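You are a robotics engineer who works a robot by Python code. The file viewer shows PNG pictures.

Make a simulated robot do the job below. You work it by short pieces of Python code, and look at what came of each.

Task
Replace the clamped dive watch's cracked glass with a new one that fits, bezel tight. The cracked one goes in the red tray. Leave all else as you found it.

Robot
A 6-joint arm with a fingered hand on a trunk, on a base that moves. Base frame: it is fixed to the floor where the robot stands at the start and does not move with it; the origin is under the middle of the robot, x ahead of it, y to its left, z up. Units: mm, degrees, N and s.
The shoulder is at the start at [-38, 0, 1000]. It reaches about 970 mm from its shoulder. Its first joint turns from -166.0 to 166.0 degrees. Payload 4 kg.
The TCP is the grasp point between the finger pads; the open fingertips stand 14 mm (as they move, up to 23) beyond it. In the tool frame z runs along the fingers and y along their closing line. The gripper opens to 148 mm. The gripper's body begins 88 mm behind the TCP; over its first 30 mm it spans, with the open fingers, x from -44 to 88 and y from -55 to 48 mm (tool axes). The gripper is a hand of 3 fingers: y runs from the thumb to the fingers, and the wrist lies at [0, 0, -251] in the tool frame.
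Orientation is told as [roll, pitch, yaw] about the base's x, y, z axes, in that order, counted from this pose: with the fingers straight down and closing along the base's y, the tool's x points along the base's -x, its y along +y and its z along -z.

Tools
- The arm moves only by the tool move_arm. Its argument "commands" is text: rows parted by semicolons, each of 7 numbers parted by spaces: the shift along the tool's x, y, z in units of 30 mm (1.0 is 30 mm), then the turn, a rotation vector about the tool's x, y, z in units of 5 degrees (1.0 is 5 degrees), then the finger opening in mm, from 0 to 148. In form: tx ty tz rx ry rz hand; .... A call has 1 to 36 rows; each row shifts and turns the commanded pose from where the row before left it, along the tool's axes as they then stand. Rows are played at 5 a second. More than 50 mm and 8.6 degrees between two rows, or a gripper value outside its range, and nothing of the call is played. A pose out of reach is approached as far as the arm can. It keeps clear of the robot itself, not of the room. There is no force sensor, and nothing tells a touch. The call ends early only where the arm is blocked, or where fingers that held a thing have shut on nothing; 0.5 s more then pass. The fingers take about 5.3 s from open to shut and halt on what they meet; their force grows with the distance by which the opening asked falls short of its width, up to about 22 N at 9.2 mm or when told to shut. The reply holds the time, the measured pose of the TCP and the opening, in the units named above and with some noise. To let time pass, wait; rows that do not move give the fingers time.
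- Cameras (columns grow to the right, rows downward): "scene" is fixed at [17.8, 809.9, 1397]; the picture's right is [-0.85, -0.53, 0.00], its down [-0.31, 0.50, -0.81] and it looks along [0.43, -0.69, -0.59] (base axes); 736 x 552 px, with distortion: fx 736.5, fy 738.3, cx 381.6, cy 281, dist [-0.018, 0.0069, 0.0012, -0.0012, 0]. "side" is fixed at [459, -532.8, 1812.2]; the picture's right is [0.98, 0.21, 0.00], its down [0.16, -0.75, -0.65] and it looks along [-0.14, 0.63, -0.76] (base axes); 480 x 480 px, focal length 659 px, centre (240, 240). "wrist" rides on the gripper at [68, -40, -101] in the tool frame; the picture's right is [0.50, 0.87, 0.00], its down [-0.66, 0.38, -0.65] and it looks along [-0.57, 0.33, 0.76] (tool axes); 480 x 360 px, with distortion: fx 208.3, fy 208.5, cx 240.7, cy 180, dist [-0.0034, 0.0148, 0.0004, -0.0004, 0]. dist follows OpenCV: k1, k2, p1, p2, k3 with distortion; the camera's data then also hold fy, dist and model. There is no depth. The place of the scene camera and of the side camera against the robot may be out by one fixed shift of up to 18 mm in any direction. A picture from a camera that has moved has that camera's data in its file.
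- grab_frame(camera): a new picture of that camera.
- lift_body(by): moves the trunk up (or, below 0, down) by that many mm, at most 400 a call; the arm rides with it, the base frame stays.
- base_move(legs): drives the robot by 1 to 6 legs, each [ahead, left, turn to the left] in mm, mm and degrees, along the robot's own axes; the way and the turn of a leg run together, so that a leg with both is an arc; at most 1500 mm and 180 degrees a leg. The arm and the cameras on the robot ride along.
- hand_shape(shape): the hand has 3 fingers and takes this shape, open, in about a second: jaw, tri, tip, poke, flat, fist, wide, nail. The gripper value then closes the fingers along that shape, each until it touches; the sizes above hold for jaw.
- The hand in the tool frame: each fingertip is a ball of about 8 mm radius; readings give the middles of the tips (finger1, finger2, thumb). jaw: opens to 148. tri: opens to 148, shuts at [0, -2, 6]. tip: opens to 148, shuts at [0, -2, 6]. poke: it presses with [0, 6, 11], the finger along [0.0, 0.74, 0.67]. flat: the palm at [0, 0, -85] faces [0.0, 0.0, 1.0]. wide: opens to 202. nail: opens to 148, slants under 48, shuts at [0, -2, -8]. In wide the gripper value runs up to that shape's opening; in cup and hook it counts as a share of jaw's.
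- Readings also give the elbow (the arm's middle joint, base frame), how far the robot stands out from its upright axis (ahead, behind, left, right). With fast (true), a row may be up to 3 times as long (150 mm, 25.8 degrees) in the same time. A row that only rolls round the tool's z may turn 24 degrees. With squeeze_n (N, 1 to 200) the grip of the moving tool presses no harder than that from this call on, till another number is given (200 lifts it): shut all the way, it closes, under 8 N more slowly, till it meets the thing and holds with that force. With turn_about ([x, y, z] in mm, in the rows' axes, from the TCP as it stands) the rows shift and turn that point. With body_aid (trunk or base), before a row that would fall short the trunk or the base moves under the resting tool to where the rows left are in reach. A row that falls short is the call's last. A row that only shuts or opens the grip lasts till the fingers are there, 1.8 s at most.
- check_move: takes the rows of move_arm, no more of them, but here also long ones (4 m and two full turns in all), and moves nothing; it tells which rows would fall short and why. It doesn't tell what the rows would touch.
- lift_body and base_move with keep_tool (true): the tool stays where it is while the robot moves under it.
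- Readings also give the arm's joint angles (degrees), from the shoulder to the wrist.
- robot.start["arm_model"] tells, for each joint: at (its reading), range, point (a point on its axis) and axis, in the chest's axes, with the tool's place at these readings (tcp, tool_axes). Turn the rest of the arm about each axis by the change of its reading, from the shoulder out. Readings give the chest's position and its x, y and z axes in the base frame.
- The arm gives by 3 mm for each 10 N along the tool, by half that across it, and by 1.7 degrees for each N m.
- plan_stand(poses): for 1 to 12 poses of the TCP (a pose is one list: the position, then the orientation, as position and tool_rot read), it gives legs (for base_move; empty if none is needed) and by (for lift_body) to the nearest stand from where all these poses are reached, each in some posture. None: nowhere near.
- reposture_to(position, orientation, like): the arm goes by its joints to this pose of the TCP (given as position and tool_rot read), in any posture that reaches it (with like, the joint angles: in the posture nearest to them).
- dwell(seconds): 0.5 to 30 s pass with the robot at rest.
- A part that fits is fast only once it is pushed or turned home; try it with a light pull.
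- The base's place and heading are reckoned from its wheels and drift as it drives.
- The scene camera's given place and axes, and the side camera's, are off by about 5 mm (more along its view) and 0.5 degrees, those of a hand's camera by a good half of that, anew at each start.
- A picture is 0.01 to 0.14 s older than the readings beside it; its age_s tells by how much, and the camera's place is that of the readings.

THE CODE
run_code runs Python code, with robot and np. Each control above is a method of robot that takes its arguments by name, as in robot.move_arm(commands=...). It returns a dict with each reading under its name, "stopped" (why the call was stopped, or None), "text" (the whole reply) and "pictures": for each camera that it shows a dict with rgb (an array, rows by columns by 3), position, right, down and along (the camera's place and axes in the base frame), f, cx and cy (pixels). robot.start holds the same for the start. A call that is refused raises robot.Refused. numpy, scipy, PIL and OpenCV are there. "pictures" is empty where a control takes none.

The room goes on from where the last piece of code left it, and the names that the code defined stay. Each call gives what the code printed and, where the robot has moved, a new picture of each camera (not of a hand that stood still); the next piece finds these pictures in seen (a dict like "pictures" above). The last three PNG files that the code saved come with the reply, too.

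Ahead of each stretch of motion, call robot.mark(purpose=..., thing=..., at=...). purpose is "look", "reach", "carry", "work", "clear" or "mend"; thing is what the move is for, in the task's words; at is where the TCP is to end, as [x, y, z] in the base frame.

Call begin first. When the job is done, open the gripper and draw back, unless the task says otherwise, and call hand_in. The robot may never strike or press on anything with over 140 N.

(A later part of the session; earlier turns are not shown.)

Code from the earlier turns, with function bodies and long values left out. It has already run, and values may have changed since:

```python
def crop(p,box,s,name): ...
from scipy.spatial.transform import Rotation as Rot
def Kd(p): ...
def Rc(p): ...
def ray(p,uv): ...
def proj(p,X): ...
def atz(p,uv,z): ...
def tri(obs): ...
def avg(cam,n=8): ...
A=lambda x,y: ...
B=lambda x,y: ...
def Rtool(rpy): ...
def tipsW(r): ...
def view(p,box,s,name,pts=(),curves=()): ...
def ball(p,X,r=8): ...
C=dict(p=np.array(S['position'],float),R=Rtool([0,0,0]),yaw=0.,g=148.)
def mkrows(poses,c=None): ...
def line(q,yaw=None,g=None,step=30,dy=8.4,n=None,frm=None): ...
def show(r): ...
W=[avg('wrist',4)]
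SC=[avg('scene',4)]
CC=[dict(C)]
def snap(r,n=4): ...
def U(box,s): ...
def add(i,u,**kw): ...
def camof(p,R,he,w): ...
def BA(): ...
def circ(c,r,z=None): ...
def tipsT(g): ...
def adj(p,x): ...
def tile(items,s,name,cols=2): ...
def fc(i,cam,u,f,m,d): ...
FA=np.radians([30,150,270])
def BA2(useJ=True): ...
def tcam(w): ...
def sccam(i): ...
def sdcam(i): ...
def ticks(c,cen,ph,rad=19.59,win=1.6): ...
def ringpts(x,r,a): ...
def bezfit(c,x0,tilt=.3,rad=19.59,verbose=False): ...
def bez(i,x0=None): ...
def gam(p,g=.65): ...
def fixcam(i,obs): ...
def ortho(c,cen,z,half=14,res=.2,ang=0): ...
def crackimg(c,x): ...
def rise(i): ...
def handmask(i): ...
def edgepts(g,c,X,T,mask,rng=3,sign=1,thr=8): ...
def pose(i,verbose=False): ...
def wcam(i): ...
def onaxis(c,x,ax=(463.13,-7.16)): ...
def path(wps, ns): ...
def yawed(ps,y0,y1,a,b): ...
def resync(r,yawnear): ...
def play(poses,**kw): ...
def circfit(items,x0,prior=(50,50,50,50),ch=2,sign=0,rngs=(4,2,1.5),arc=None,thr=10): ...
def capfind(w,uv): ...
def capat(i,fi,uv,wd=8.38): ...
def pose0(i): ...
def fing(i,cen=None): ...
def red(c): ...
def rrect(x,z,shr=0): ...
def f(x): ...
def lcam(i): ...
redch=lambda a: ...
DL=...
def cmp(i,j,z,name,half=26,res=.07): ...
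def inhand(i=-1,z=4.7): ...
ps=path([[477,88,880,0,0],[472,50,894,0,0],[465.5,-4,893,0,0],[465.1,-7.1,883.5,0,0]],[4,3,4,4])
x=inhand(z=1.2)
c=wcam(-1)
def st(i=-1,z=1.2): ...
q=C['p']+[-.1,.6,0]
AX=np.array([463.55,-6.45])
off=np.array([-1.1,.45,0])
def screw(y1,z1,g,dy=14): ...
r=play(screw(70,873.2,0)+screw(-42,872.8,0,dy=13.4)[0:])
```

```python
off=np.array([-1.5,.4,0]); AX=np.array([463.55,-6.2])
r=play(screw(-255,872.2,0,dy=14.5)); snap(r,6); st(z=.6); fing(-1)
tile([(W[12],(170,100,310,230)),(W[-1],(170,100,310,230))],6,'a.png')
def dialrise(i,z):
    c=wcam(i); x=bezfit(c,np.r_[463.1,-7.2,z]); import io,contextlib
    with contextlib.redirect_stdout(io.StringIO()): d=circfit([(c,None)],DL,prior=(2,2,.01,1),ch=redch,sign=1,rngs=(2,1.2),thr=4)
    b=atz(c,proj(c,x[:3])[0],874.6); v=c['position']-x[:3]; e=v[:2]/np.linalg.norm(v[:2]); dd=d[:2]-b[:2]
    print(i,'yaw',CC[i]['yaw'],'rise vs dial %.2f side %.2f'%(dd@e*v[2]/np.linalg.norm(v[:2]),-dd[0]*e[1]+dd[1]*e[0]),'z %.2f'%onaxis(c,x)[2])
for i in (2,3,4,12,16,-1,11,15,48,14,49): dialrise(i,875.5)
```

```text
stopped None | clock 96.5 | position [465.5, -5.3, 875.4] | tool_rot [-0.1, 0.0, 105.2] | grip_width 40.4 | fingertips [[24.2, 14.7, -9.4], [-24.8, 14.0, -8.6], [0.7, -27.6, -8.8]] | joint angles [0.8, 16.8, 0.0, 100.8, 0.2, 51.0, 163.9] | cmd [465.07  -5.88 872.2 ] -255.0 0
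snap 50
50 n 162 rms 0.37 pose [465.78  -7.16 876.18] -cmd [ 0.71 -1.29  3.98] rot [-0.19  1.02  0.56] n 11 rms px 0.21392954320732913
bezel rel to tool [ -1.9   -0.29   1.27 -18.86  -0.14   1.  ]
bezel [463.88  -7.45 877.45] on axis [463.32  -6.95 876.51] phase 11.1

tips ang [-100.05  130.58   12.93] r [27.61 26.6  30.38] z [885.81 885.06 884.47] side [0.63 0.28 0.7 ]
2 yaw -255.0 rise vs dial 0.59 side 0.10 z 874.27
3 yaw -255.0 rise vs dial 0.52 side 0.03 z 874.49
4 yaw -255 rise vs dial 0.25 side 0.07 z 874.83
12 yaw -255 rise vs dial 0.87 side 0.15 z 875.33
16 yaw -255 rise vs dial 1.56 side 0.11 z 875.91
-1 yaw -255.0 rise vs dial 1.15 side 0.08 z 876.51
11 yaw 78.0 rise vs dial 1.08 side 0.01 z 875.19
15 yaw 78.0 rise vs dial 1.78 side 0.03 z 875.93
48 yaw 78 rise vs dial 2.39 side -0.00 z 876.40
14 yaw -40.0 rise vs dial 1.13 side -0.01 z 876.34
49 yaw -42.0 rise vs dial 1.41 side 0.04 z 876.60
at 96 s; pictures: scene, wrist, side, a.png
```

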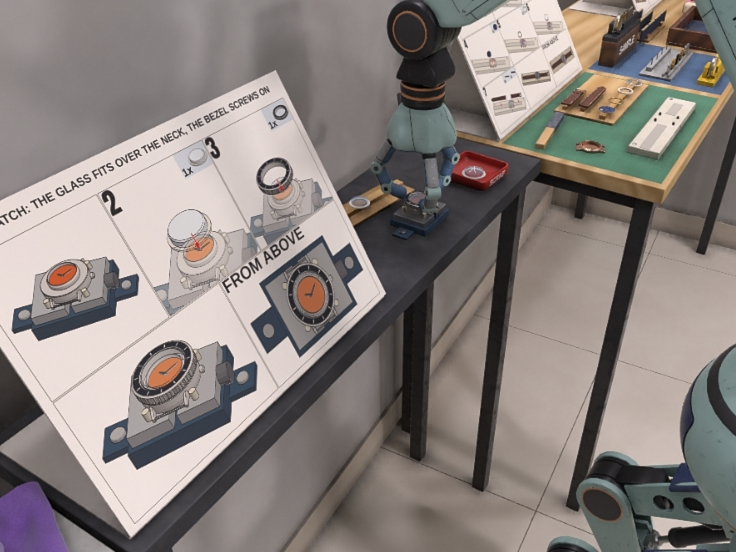

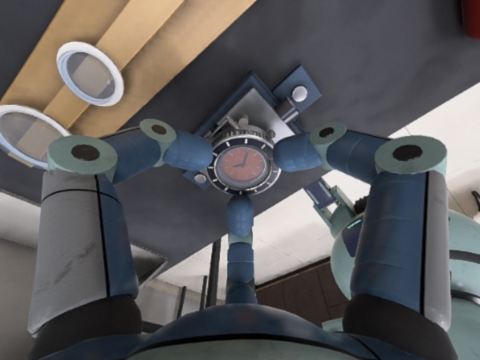

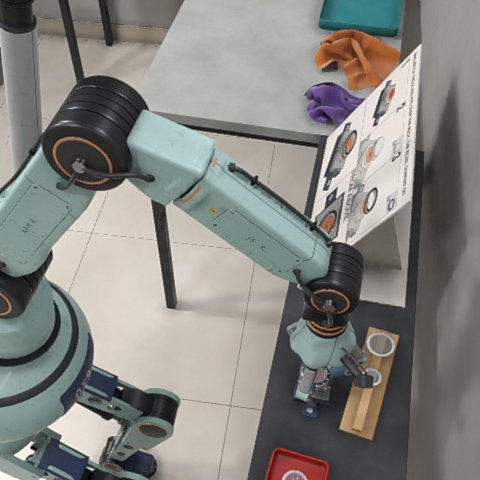

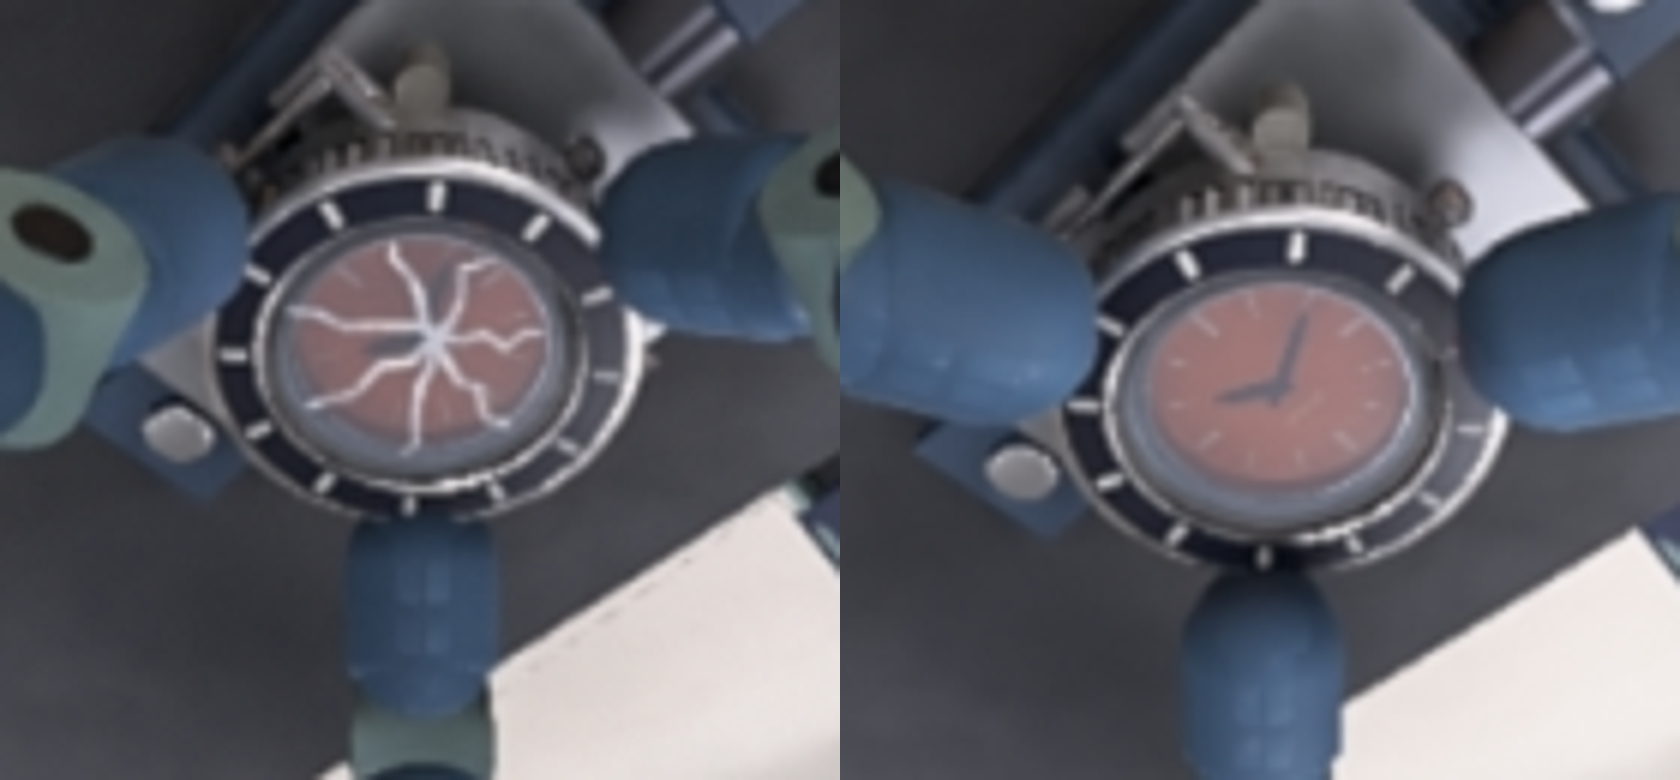

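```python
robot.mark(purpose='work',thing='bezel: regrip for the next screwing stroke',at=[463.1,-7.2,880.5])
q=C['p']+[0,0,2.2]; q2=np.array([463.6,-6.3,893.])
r=play([(q,-255,0),(q,-255,48),(q+[0,0,7],-255,48),(q2,-255,48)])
r=robot.hand_shape(shape='jaw')
ps=line(q2,78,58,dy=23.8); ps+=line([463.6,-6.3,880.2],78,58,n=3,frm=ps[-1])
r=play(ps,squeeze_n=8); snap(r,6); st(z=-5.5); dialrise(-1,875.5)
tile([(W[10],(170,100,310,230)),(W[-1],(170,100,310,230))],6,'a.png')
```

```text
stopped None | clock 98.3 | position [464.3, -7.4, 894.1] | tool_rot [-0.1, 0.0, 105.1] | grip_width 48.4 | fingertips [[26.7, 16.5, -7.6], [-26.9, 16.2, -8.8], [-0.3, -32.5, -8.2]] | joint angles [0.9, 15.0, 0.0, 100.1, 0.2, 53.4, 163.9] | cmd [463.6  -6.3 893. ] -255 48
stopped None | clock 103.1 | position [464.4, -6.7, 881.2] | tool_rot [0.1, -0.2, 78.0] | grip_width 59.4 | fingertips [[31.3, 17.3, 5.7], [-32.0, 18.1, 6.5], [-0.3, -36.6, 5.8]] | joint angles [0.9, 16.1, 0.0, 100.7, 0.5, 51.8, -169.1] | cmd [463.6  -6.3 880.2] 78.0 58
snap 51
51 n 165 rms 0.40 pose [463.88  -7.23 880.42] -cmd [ 0.28 -0.93  0.22] rot [-0.1   0.19 -0.01] n 12 rms px 0.07149991009450718
bezel rel to tool [-0.39  0.19 -4.96 10.71 -0.25  0.19]
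bezel [463.49  -7.04 875.46] on axis [463.49  -7.04 875.46] phase 10.7
-1 yaw 78.0 rise vs dial 1.36 side -0.06 z 875.46
at 103 s; pictures: scene, wrist, side, a.png
```

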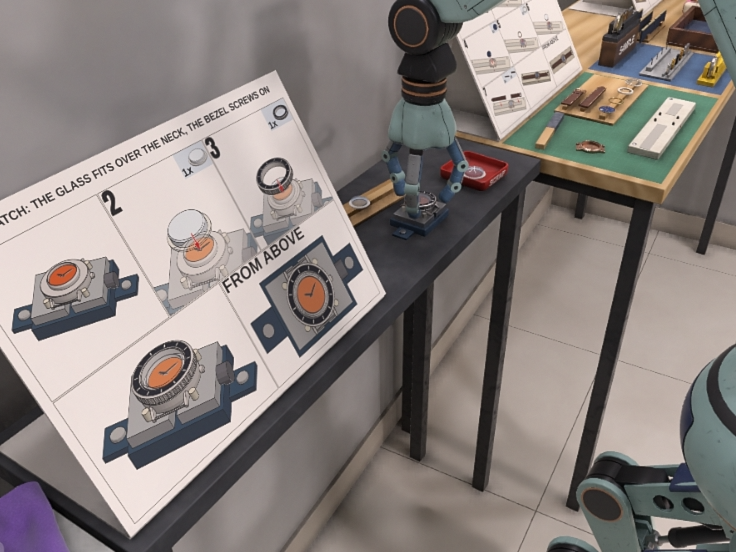

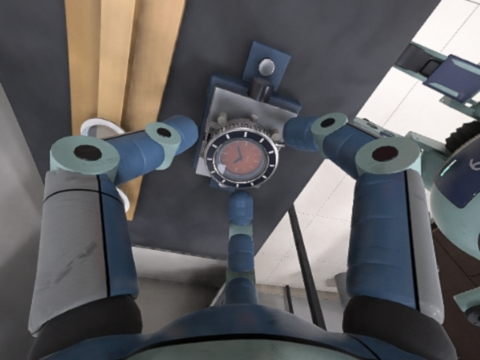

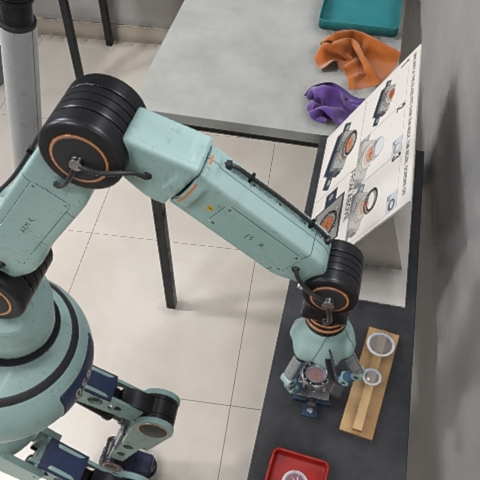

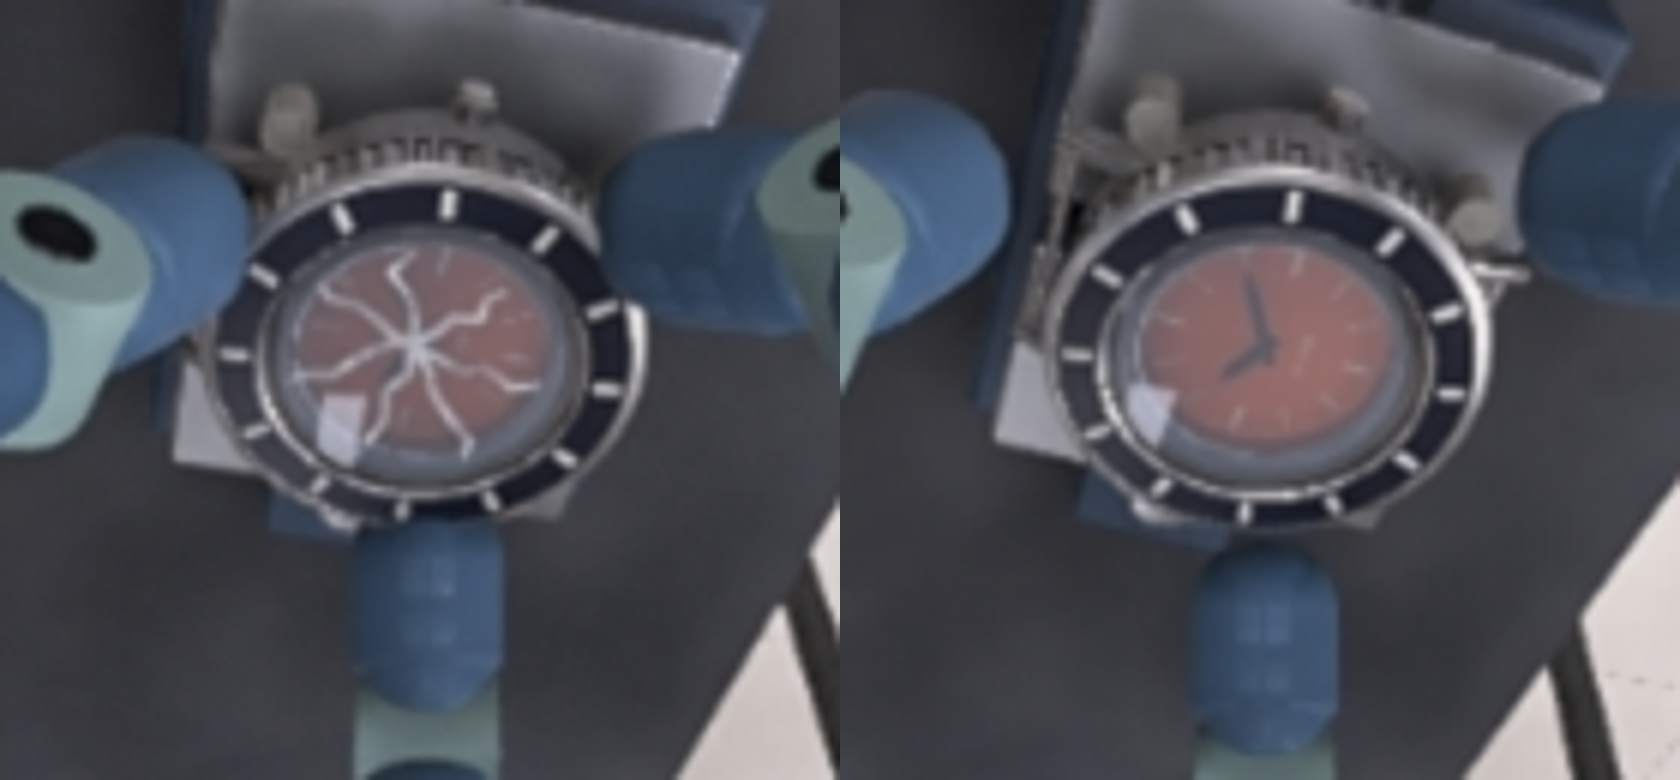

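```python
robot.mark(purpose='work',thing='bezel: screw on',at=[463.1,-7.2,880])
q=C['p']+[-.3,0,0]
ps=[(q,78,54),(q,78,30)]; ps+=line(q+[0,0,-.5],-175,30,dy=15,frm=ps[-1])
r=play(ps); snap(r,4); x=st(z=-5.3); fing(-1)
T=np.array(r['fingertips']); side=-T[:,0]*np.sin(FA)+T[:,1]*np.cos(FA); slip=(x[3]-(10.7-253)+15)%30-15; print('slip',slip)
if abs(slip)<4 and abs(side).max()<3 and not r['stopped']:
    r=play(line(C['p']+[0,0,-.15],-255,30,dy=13.4)); snap(r,6); x=st(z=-5.3); fing(-1); dialrise(-1,875); print('slip',(x[3]-(10.7-333)+15)%30-15)
tile([(W[4],(170,100,310,230)),(W[-1],(170,100,310,230))],6,'a.png')
```

```text
stopped None | clock 108.4 | position [464.2, -7.1, 880.9] | tool_rot [-0.1, 0.1, -174.9] | grip_width 45.0 | fingertips [[24.0, 13.6, 4.9], [-25.5, 13.8, 5.4], [0.4, -28.5, 5.2]] | joint angles [0.9, 16.1, 0.0, 100.7, 0.4, 51.9, 83.8] | cmd [463.3  -6.3 879.7] -175.0 30
snap 52
52 n 140 rms 0.37 pose [463.32  -7.77 879.93] -cmd [ 0.02 -1.47  0.23] rot [ 0.39 -0.04  0.14] n 11 rms px 0.07291751587205979
bezel rel to tool [-0.09  0.18 -4.98 -1.49  0.38 -0.16]
bezel [463.23  -7.59 874.95] on axis [463.36  -7.5  875.17] phase 28.5

tips ang [ -25.2  -145.32   93.96] r [28.01 29.1  27.96] z [874.97 874.4  874.92] side [-0.22  0.8   0.4 ]
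slip 0.8109277118650198
stopped None | clock 110.1 | position [463.2, -6.4, 879.6] | tool_rot [-0.3, -0.3, 105.2] | grip_width 45.5 | fingertips [[24.0, 13.6, 4.9], [-25.5, 13.8, 5.4], [0.4, -28.5, 5.2]] | joint angles [1.0, 15.9, 0.0, 101.0, 0.6, 51.6, 163.5] | cmd [463.3   -6.3  879.55] -255.0 30
snap 53
53 n 163 rms 0.37 pose [463.31  -7.57 881.  ] -cmd [ 0.01 -1.27  1.45] rot [0.08 0.54 0.27] n 12 rms px 0.066998301224212
bezel rel to tool [ 0.26  0.31 -5.29  9.58 -0.09  0.53]
bezel [463.57  -7.26 875.71] on axis [463.3   -6.99 875.19] phase 9.6

tips ang [-103.76  133.96   13.69] r [27.89 28.63 28.57] z [876.13 875.82 875.55] side [-0.22  0.8   0.4 ]
-1 yaw -255.0 rise vs dial 0.57 side 0.08 z 875.19
slip 1.8771629197903508
at 110 s; pictures: scene, wrist, side, a.png
```

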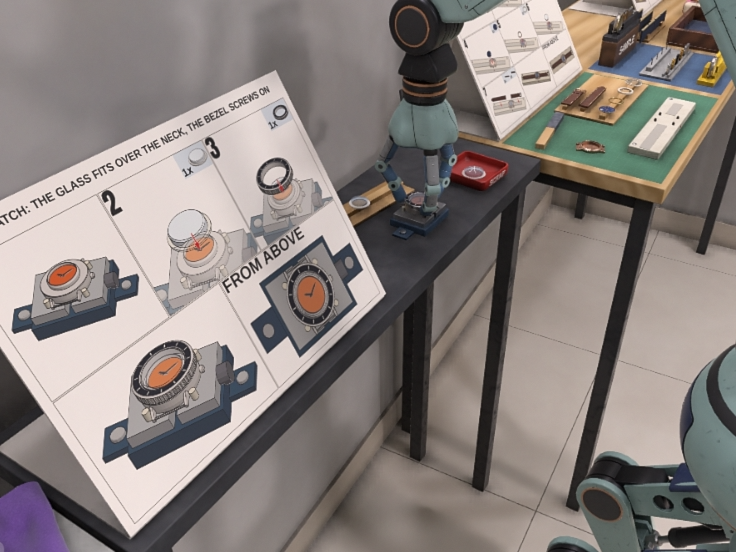

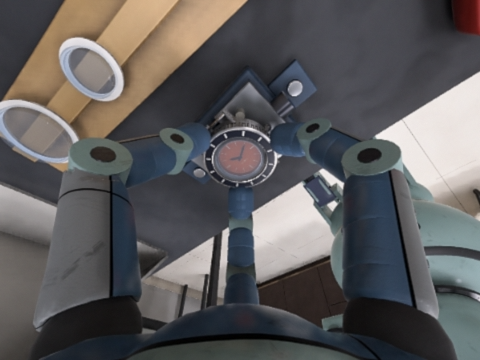

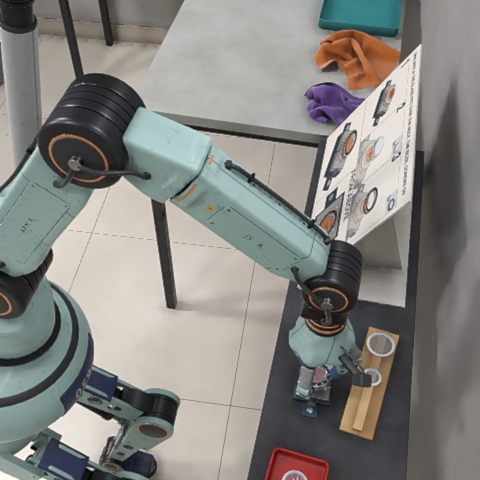

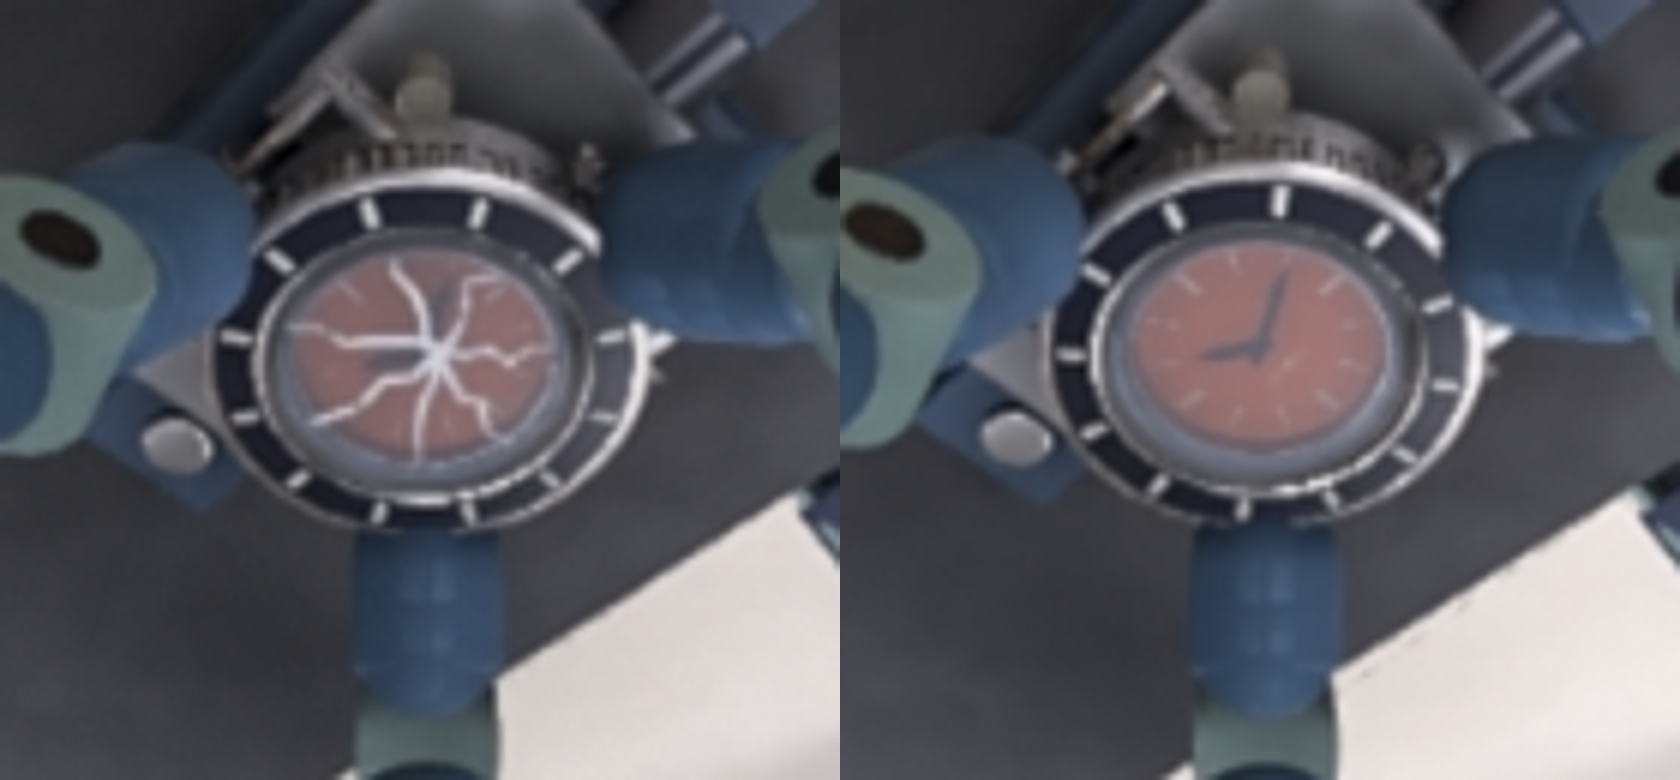

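```python
robot.mark(purpose='work',thing='bezel: regrip and tighten',at=[463.1,-7.2,880])
q=C['p']+[0,.15,-.1]
ps=[(C['p'],-255,58)]; ps+=line(C['p'],-24,58,dy=23.5,frm=ps[-1]); ps+=[(q,-20,54),(q,-20,30)]
r=play(ps,squeeze_n=12); snap(r,3); x=st(z=-5.3); fing(-1); ph=x[3]
def step(d,n):
    global ph
    r=play(line(C['p'],C['yaw']-d,C['g'],n=n)); snap(r,3); x=st(z=-5.3); fing(-1); slip=(x[3]-(ph-d)+8)%30-8; ph=x[3]
    T=np.array(r['fingertips']); side=-T[:,0]*np.sin(FA)+T[:,1]*np.cos(FA); print('>>> slip %.1f'%slip); return slip,side,r
for d,n in((45,4),(40,4),(40,4),(40,4)):
    slip,side,r=step(d,n)
    if abs(slip)>3 or abs(side).max()>2.5 or r['stopped']: break
tile([(W[-2],(170,100,310,230)),(W[-1],(170,100,310,230))],6,'a.png')
```

```text
stopped None | clock 114.3 | position [463.6, -5.6, 880.4] | tool_rot [0.3, 0.1, -20.0] | grip_width 43.2 | fingertips [[24.0, 13.6, 4.9], [-24.1, 13.9, 5.3], [-0.2, -27.5, 4.8]] | joint angles [0.9, 16.0, 0.0, 100.9, 0.6, 51.8, -71.2] | cmd [463.3   -6.15 879.45] -20 30
snap 54
54 n 221 rms 0.26 pose [462.99  -7.22 880.29] -cmd [-0.31 -1.07  0.84] rot [ 0.51 -0.15  0.06] n 12 rms px 0.1093015672613633
bezel rel to tool [ 0.77 -0.04 -5.99  9.58  0.18 -0.1 ]
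bezel [463.76  -7.26 874.3 ] on axis [463.17  -7.37 875.13] phase 9.6

tips ang [ 130.63   10.13 -109.74] r [27.67 27.73 27.51] z [875.53 875.11 875.24] side [-0.22  0.01 -0.2 ]
stopped None | clock 115.9 | position [464.1, -5.4, 880.1] | tool_rot [0.1, -0.1, -64.7] | grip_width 43.3 | fingertips [[23.7, 13.1, 5.7], [-24.1, 13.9, 5.3], [-0.2, -27.5, 4.8]] | joint angles [0.8, 16.0, 0.0, 100.9, 0.3, 51.7, -26.3] | cmd [463.3   -6.15 879.45] -65.0 30
snap 55
55 n 162 rms 0.40 pose [463.28  -6.97 879.84] -cmd [-0.02 -0.82  0.39] rot [ 0.17 -0.35  0.4 ] n 12 rms px 0.1287444848922084
bezel rel to tool [ 0.4  -0.59 -5.72 -3.36  0.16 -0.32]
bezel [463.68  -7.55 874.12] on axis [463.12  -7.17 875.06] phase 26.6

tips ang [  86.04  -33.96 -154.46] r [27.34 27.86 27.2 ] z [874.23 874.63 874.85] side [-0.51  0.01 -0.2 ]
>>> slip 2.1
stopped None | clock 117.1 | position [464.2, -5.5, 880.4] | tool_rot [-0.1, 0.0, -105.0] | grip_width 43.3 | fingertips [[23.7, 13.1, 5.7], [-24.1, 13.9, 5.3], [-0.2, -27.5, 4.8]] | joint angles [0.7, 16.1, 0.0, 100.7, 0.1, 51.8, 14.1] | cmd [463.3   -6.15 879.45] -105.0 30
snap 56
56 n 173 rms 0.28 pose [463.68  -6.88 880.43] -cmd [ 0.38 -0.73  0.98] rot [0.03 0.07 0.37] n 11 rms px 0.15396816809215547
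bezel rel to tool [ -0.34  -0.21  -5.02 -11.98   0.45   0.31]
bezel [463.33  -7.09 875.41] on axis [463.34  -7.1  875.39] phase 18.0

tips ang [ 46.05 -73.34 164.82] r [27.71 27.67 27.03] z [874.72 875.11 875.67] side [-0.51  0.01 -0.2 ]
>>> slip 1.4
stopped None | clock 118.4 | position [463.2, -6.2, 880.6] | tool_rot [-0.1, 0.0, -144.7] | grip_width 42.7 | fingertips [[26.7, 10.5, 4.5], [-26.0, 10.8, 4.8], [0.8, -27.1, 5.9]] | joint angles [0.8, 16.1, 0.0, 100.8, 0.3, 51.9, 53.7] | cmd [463.3   -6.15 879.45] -145.0 30
snap 57
57 n 132 rms 0.36 pose [462.72  -6.58 880.94] -cmd [-0.58 -0.43  1.49] rot [0.12 0.31 0.44] n 12 rms px 0.09920076995060825
bezel rel to tool [ 0.56 -0.55 -5.15 -7.95  0.31  0.15]
bezel [463.27  -7.13 875.8 ] on axis [463.24  -7.21 875.68] phase 22.1

tips ang [  15.41 -123.41  123.73] r [28.46 27.84 27.87] z [876.31 876.17 875.17] side [-4.26  3.65  0.8 ]
>>> slip 14.0
at 118 s; pictures: scene, wrist, side, a.png
```

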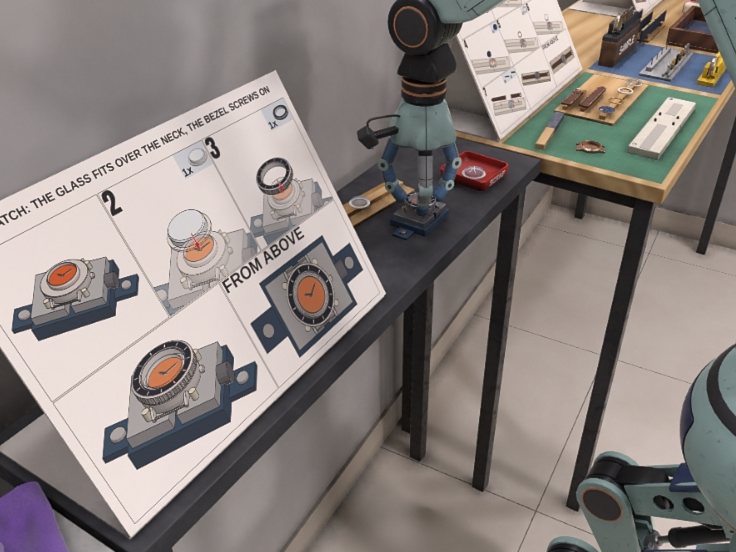

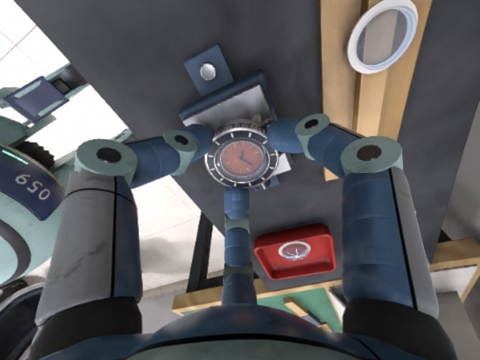

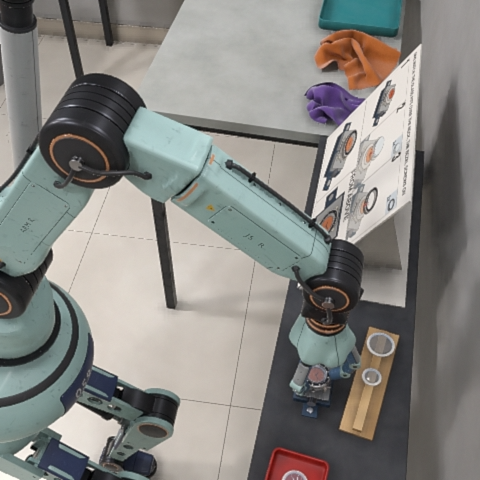

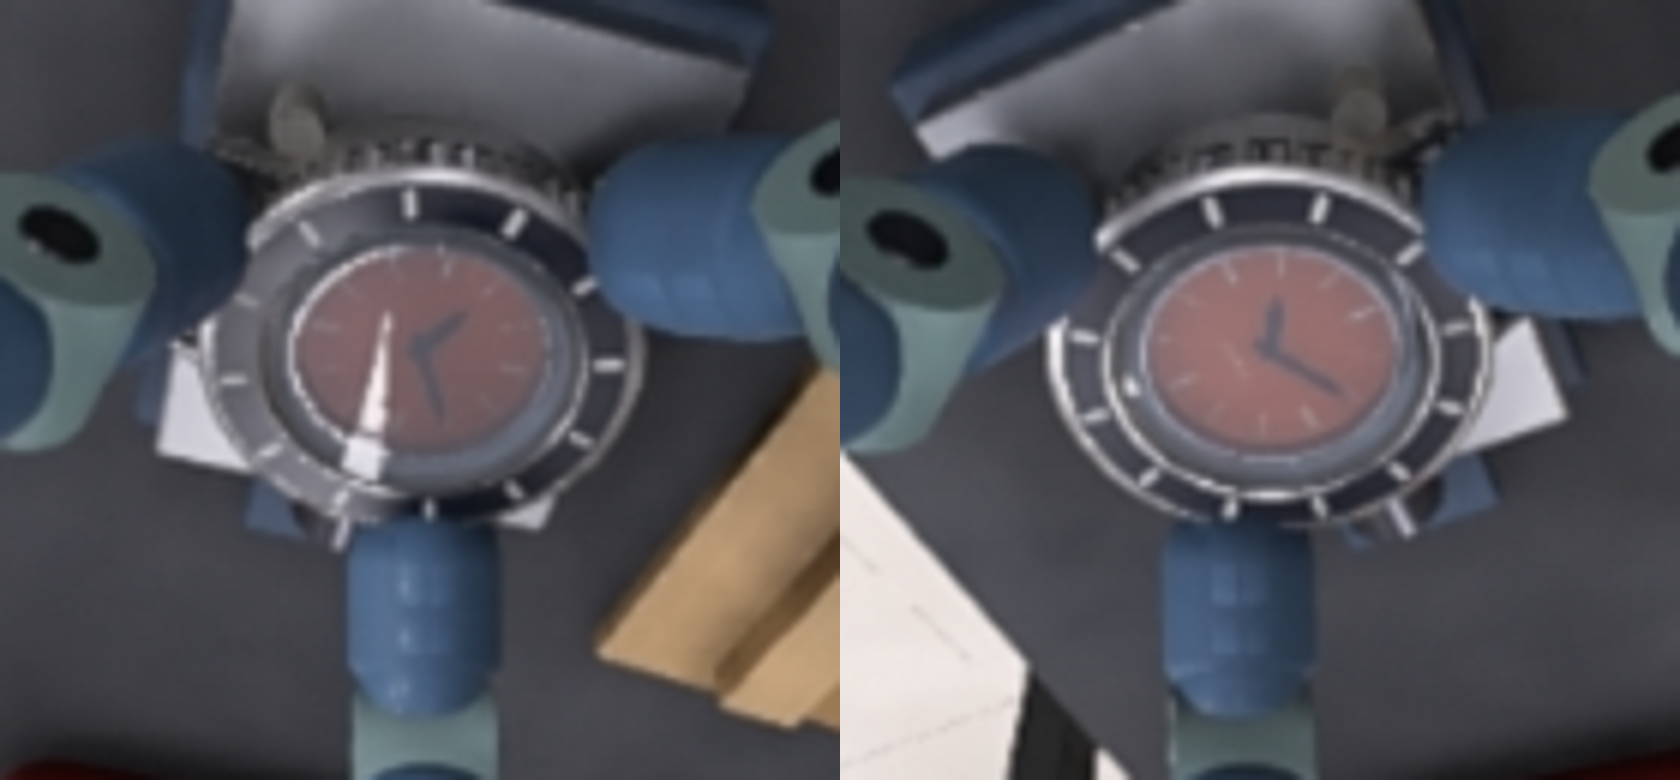

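```python
slip,side,r=step(14,3)
for i in (0,1,8,13,52,56,57,-1,9,14,54,55): dialrise(i,875)
tile([(W[-2],(170,100,310,230)),(W[-1],(170,100,310,230))],6,'a.png')
```

```text
stopped None | clock 119.7 | position [462.3, -6.5, 881.6] | tool_rot [-0.2, -0.1, -158.4] | grip_width 42.4 | fingertips [[23.4, 17.3, 5.5], [-24.2, 12.3, 5.2], [-0.1, -28.7, 6.4]] | joint angles [0.9, 16.1, 0.0, 100.8, 0.4, 51.9, 67.3] | cmd [463.3   -6.15 879.45] -159.0 30
snap 58
58 n 126 rms 0.35 pose [462.3   -7.75 880.03] -cmd [-1.   -1.6   0.58] rot [0.17 0.14 0.73] n 11 rms px 0.23903188007931578
bezel rel to tool [  1.18   0.37  -5.09 -15.88   0.55   0.15]
bezel [463.48  -7.38 874.94] on axis [463.45  -7.41 874.87] phase 14.1

tips ang [ -16.19 -131.85  113.84] r [28.46 28.08 28.53] z [874.44 874.81 873.73] side [ 3.28  1.45 -0.1 ]
>>> slip 6.1
0 yaw -110.0 rise vs dial 0.42 side 0.02 z 875.28
1 yaw -185.0 rise vs dial 0.64 side -0.02 z 874.97
8 yaw -160.0 rise vs dial 0.25 side -0.12 z 875.13
13 yaw -155.0 rise vs dial 1.11 side -0.19 z 876.13
52 yaw -175.0 rise vs dial 0.76 side 0.05 z 875.18
56 yaw -105.0 rise vs dial 0.15 side -0.24 z 875.39
57 yaw -145.0 rise vs dial 0.53 side -0.06 z 875.67
-1 yaw -159.0 rise vs dial 0.28 side -0.14 z 874.87
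9 yaw -60.0 rise vs dial 0.38 side -0.04 z 875.52
14 yaw -40.0 rise vs dial 1.13 side -0.01 z 876.34
54 yaw -20 rise vs dial 0.49 side -0.06 z 875.13
55 yaw -65.0 rise vs dial 0.42 side -0.16 z 875.06
at 120 s; pictures: scene, wrist, side, a.png
```

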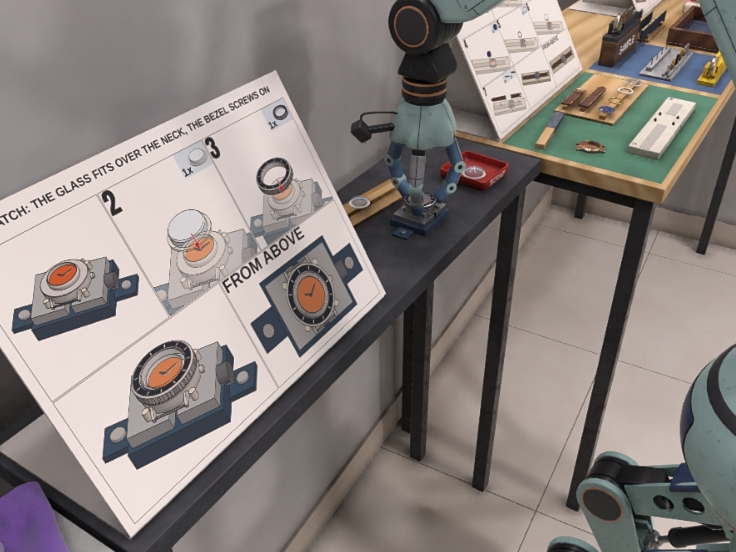

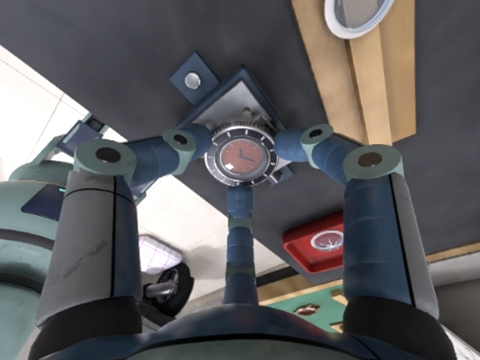

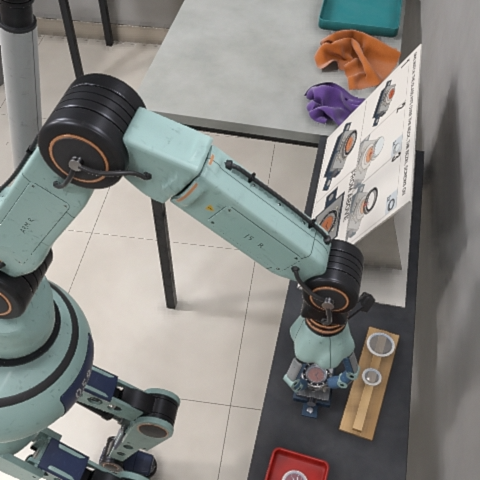

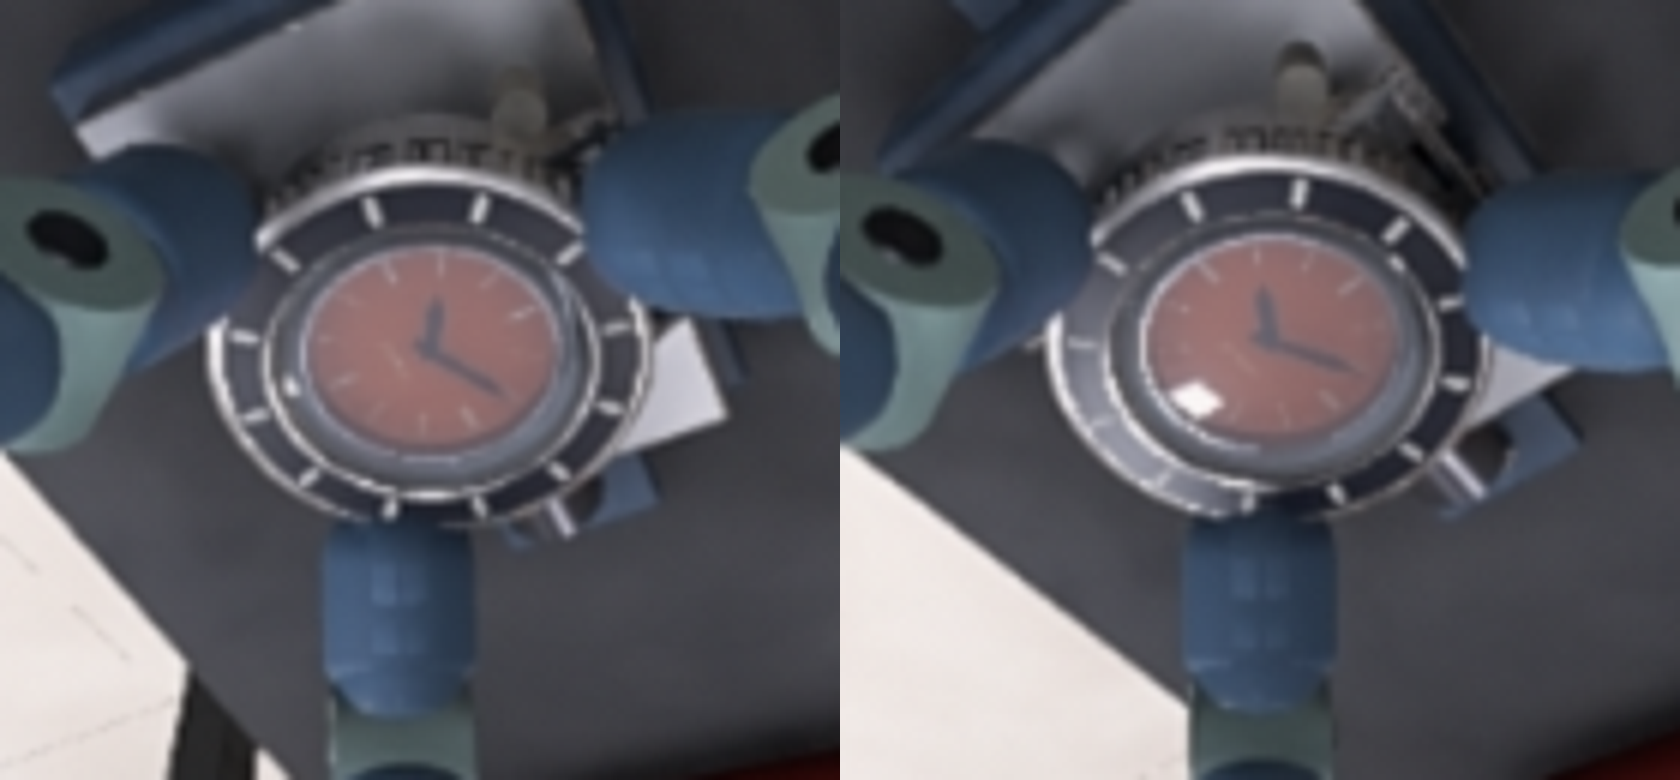

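```python
r=play([(C['p'],C['yaw'],26)],squeeze_n=22); snap(r,3); x=st(z=-5.3); fing(-1); ph=x[3]
slip,side,r=step(16,4)
tile([(W[-2],(170,100,310,230)),(W[-1],(170,100,310,230))],6,'a.png')
```

```text
stopped None | clock 120.4 | position [462.1, -6.7, 881.3] | tool_rot [-0.2, -0.1, -158.5] | grip_width 42.6 | fingertips [[23.3, 16.8, 5.5], [-23.1, 13.4, 5.0], [0.1, -28.3, 5.3]] | joint angles [0.9, 16.1, 0.0, 100.9, 0.4, 51.9, 67.4] | cmd [463.3   -6.15 879.45] -159.0 26
snap 59
59 n 130 rms 0.37 pose [461.96  -7.98 879.76] -cmd [-1.34 -1.83  0.31] rot [0.14 0.09 0.66] n 10 rms px 0.20119792257841487
bezel rel to tool [  1.39   0.58  -5.18 -15.88   0.53  -0.31]
bezel [463.35  -7.4  874.58] on axis [463.39  -7.36 874.66] phase 14.1

tips ang [ -16.25 -129.08  114.22] r [27.82 28.02 28.03] z [874.2  874.74 874.54] side [ 2.9  -0.05  0.1 ]
stopped None | clock 121.7 | position [462.8, -6.8, 881.3] | tool_rot [-0.2, 0.1, -174.3] | grip_width 42.2 | fingertips [[26.2, 11.1, 5.4], [-20.1, 16.6, 5.1], [0.1, -28.3, 5.3]] | joint angles [1.0, 16.1, 0.0, 100.9, 0.5, 51.8, 83.0] | cmd [463.3   -6.15 879.45] -175.0 26
snap 60
60 n 135 rms 0.35 pose [462.78  -8.02 880.07] -cmd [-0.52 -1.87  0.62] rot [0.48 0.05 0.83] n 12 rms px 0.22718951097279588
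bezel rel to tool [ 0.43  0.44 -5.34 14.    0.41 -0.02]
bezel [463.21  -7.58 874.73] on axis [463.36  -7.48 874.98] phase 14.0

tips ang [ -18.83 -133.94   96.46] r [28.39 26.86 27.56] z [874.57 874.83 875.  ] side [-3.49 -4.33  0.1 ]
>>> slip 15.9
at 122 s; pictures: scene, wrist, side, a.png
```

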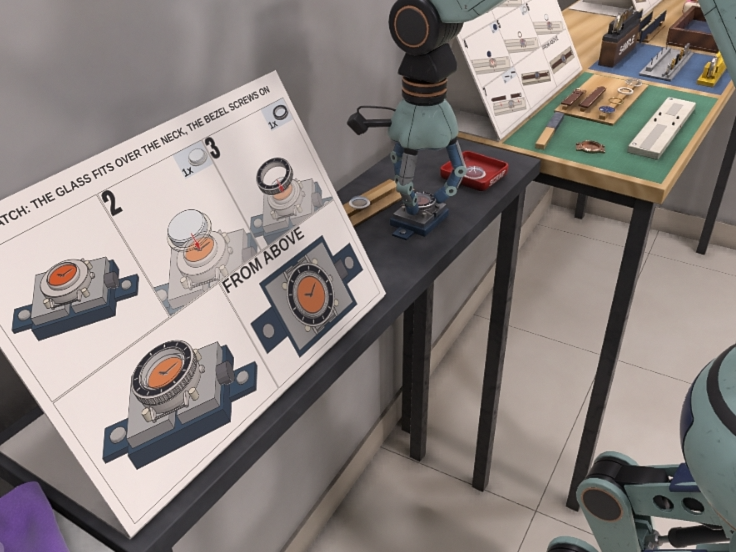

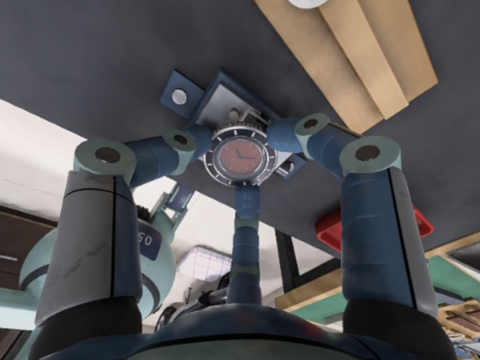

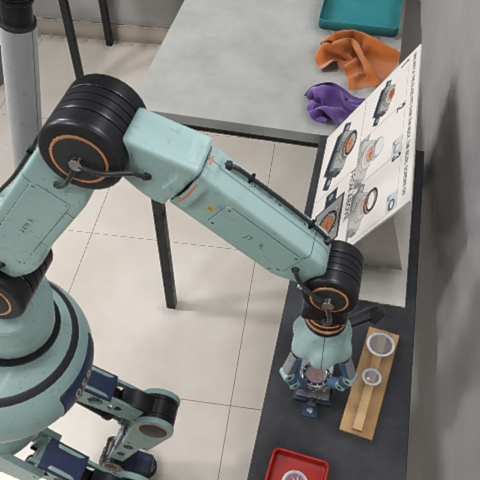

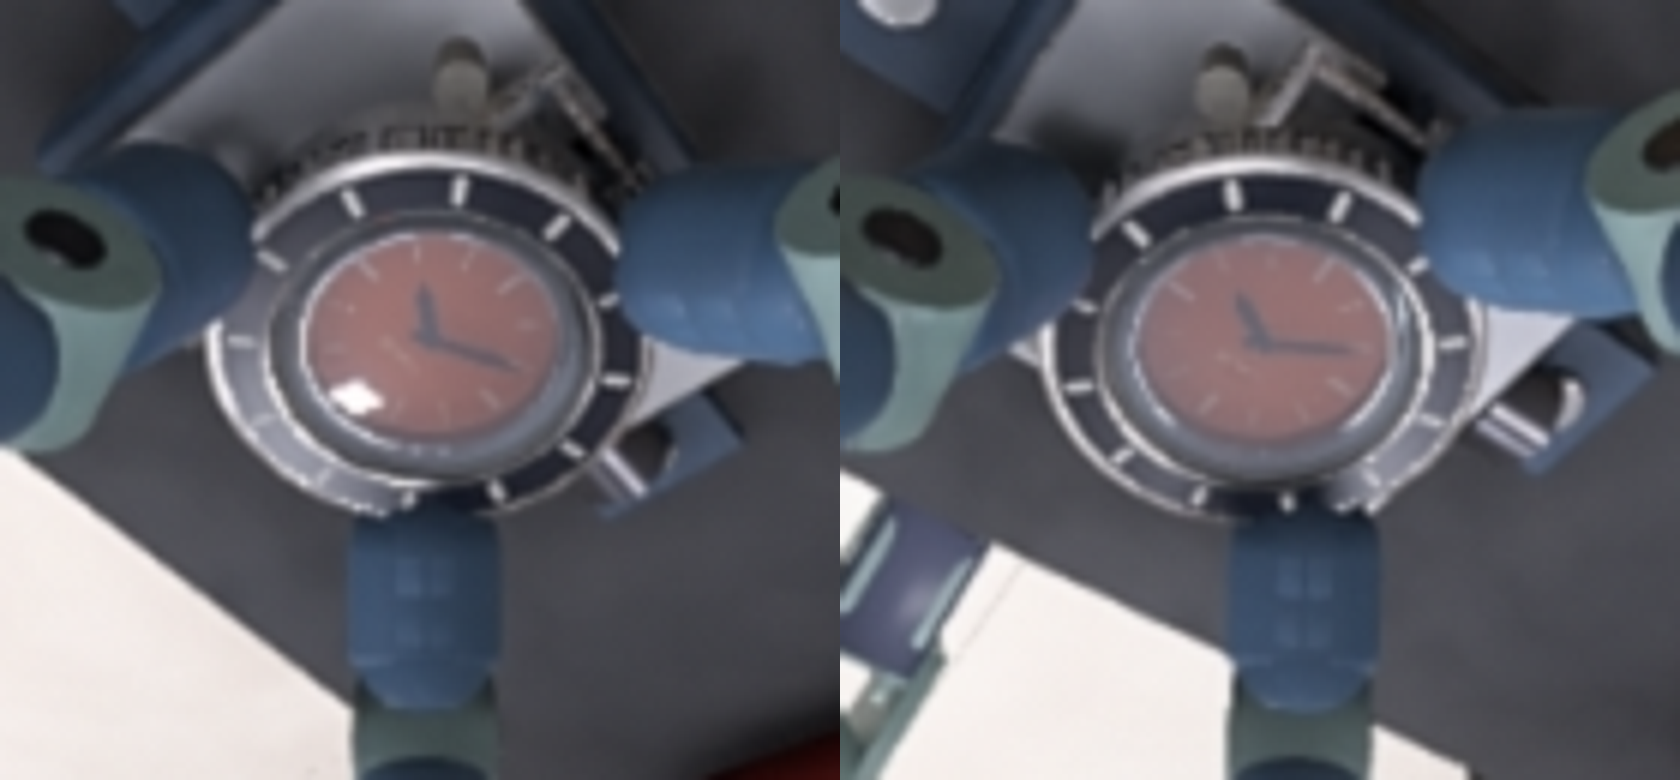

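```python
slip,side,r=step(16,4)
tile([(W[-2],(170,100,310,230)),(W[-1],(170,100,310,230))],6,'a.png')
```

```text
stopped None | clock 123.0 | position [462.8, -6.6, 880.7] | tool_rot [-0.2, 0.0, 170.1] | grip_width 42.8 | fingertips [[26.2, 11.1, 5.4], [-25.3, 10.7, 4.9], [0.4, -26.9, 4.8]] | joint angles [0.9, 16.0, 0.0, 100.9, 0.4, 51.7, 98.8] | cmd [463.3   -6.15 879.45] -191.0 26
snap 61
61 n 132 rms 0.42 pose [462.81  -7.24 880.5 ] -cmd [-0.49 -1.09  1.05] rot [ 0.94 -0.14  1.21] n 12 rms px 0.12162441305216415
bezel rel to tool [ 0.24 -0.53 -5.57  2.59  0.85  0.13]
bezel [463.06  -7.78 874.93] on axis [463.32  -7.68 875.33] phase 2.6

tips ang [ -32.97 -167.07   79.95] r [28.2  27.73 26.88] z [874.9  875.44 876.15] side [-3.49  3.38  0.4 ]
>>> slip 4.6
at 123 s; pictures: scene, wrist, side, a.png
```

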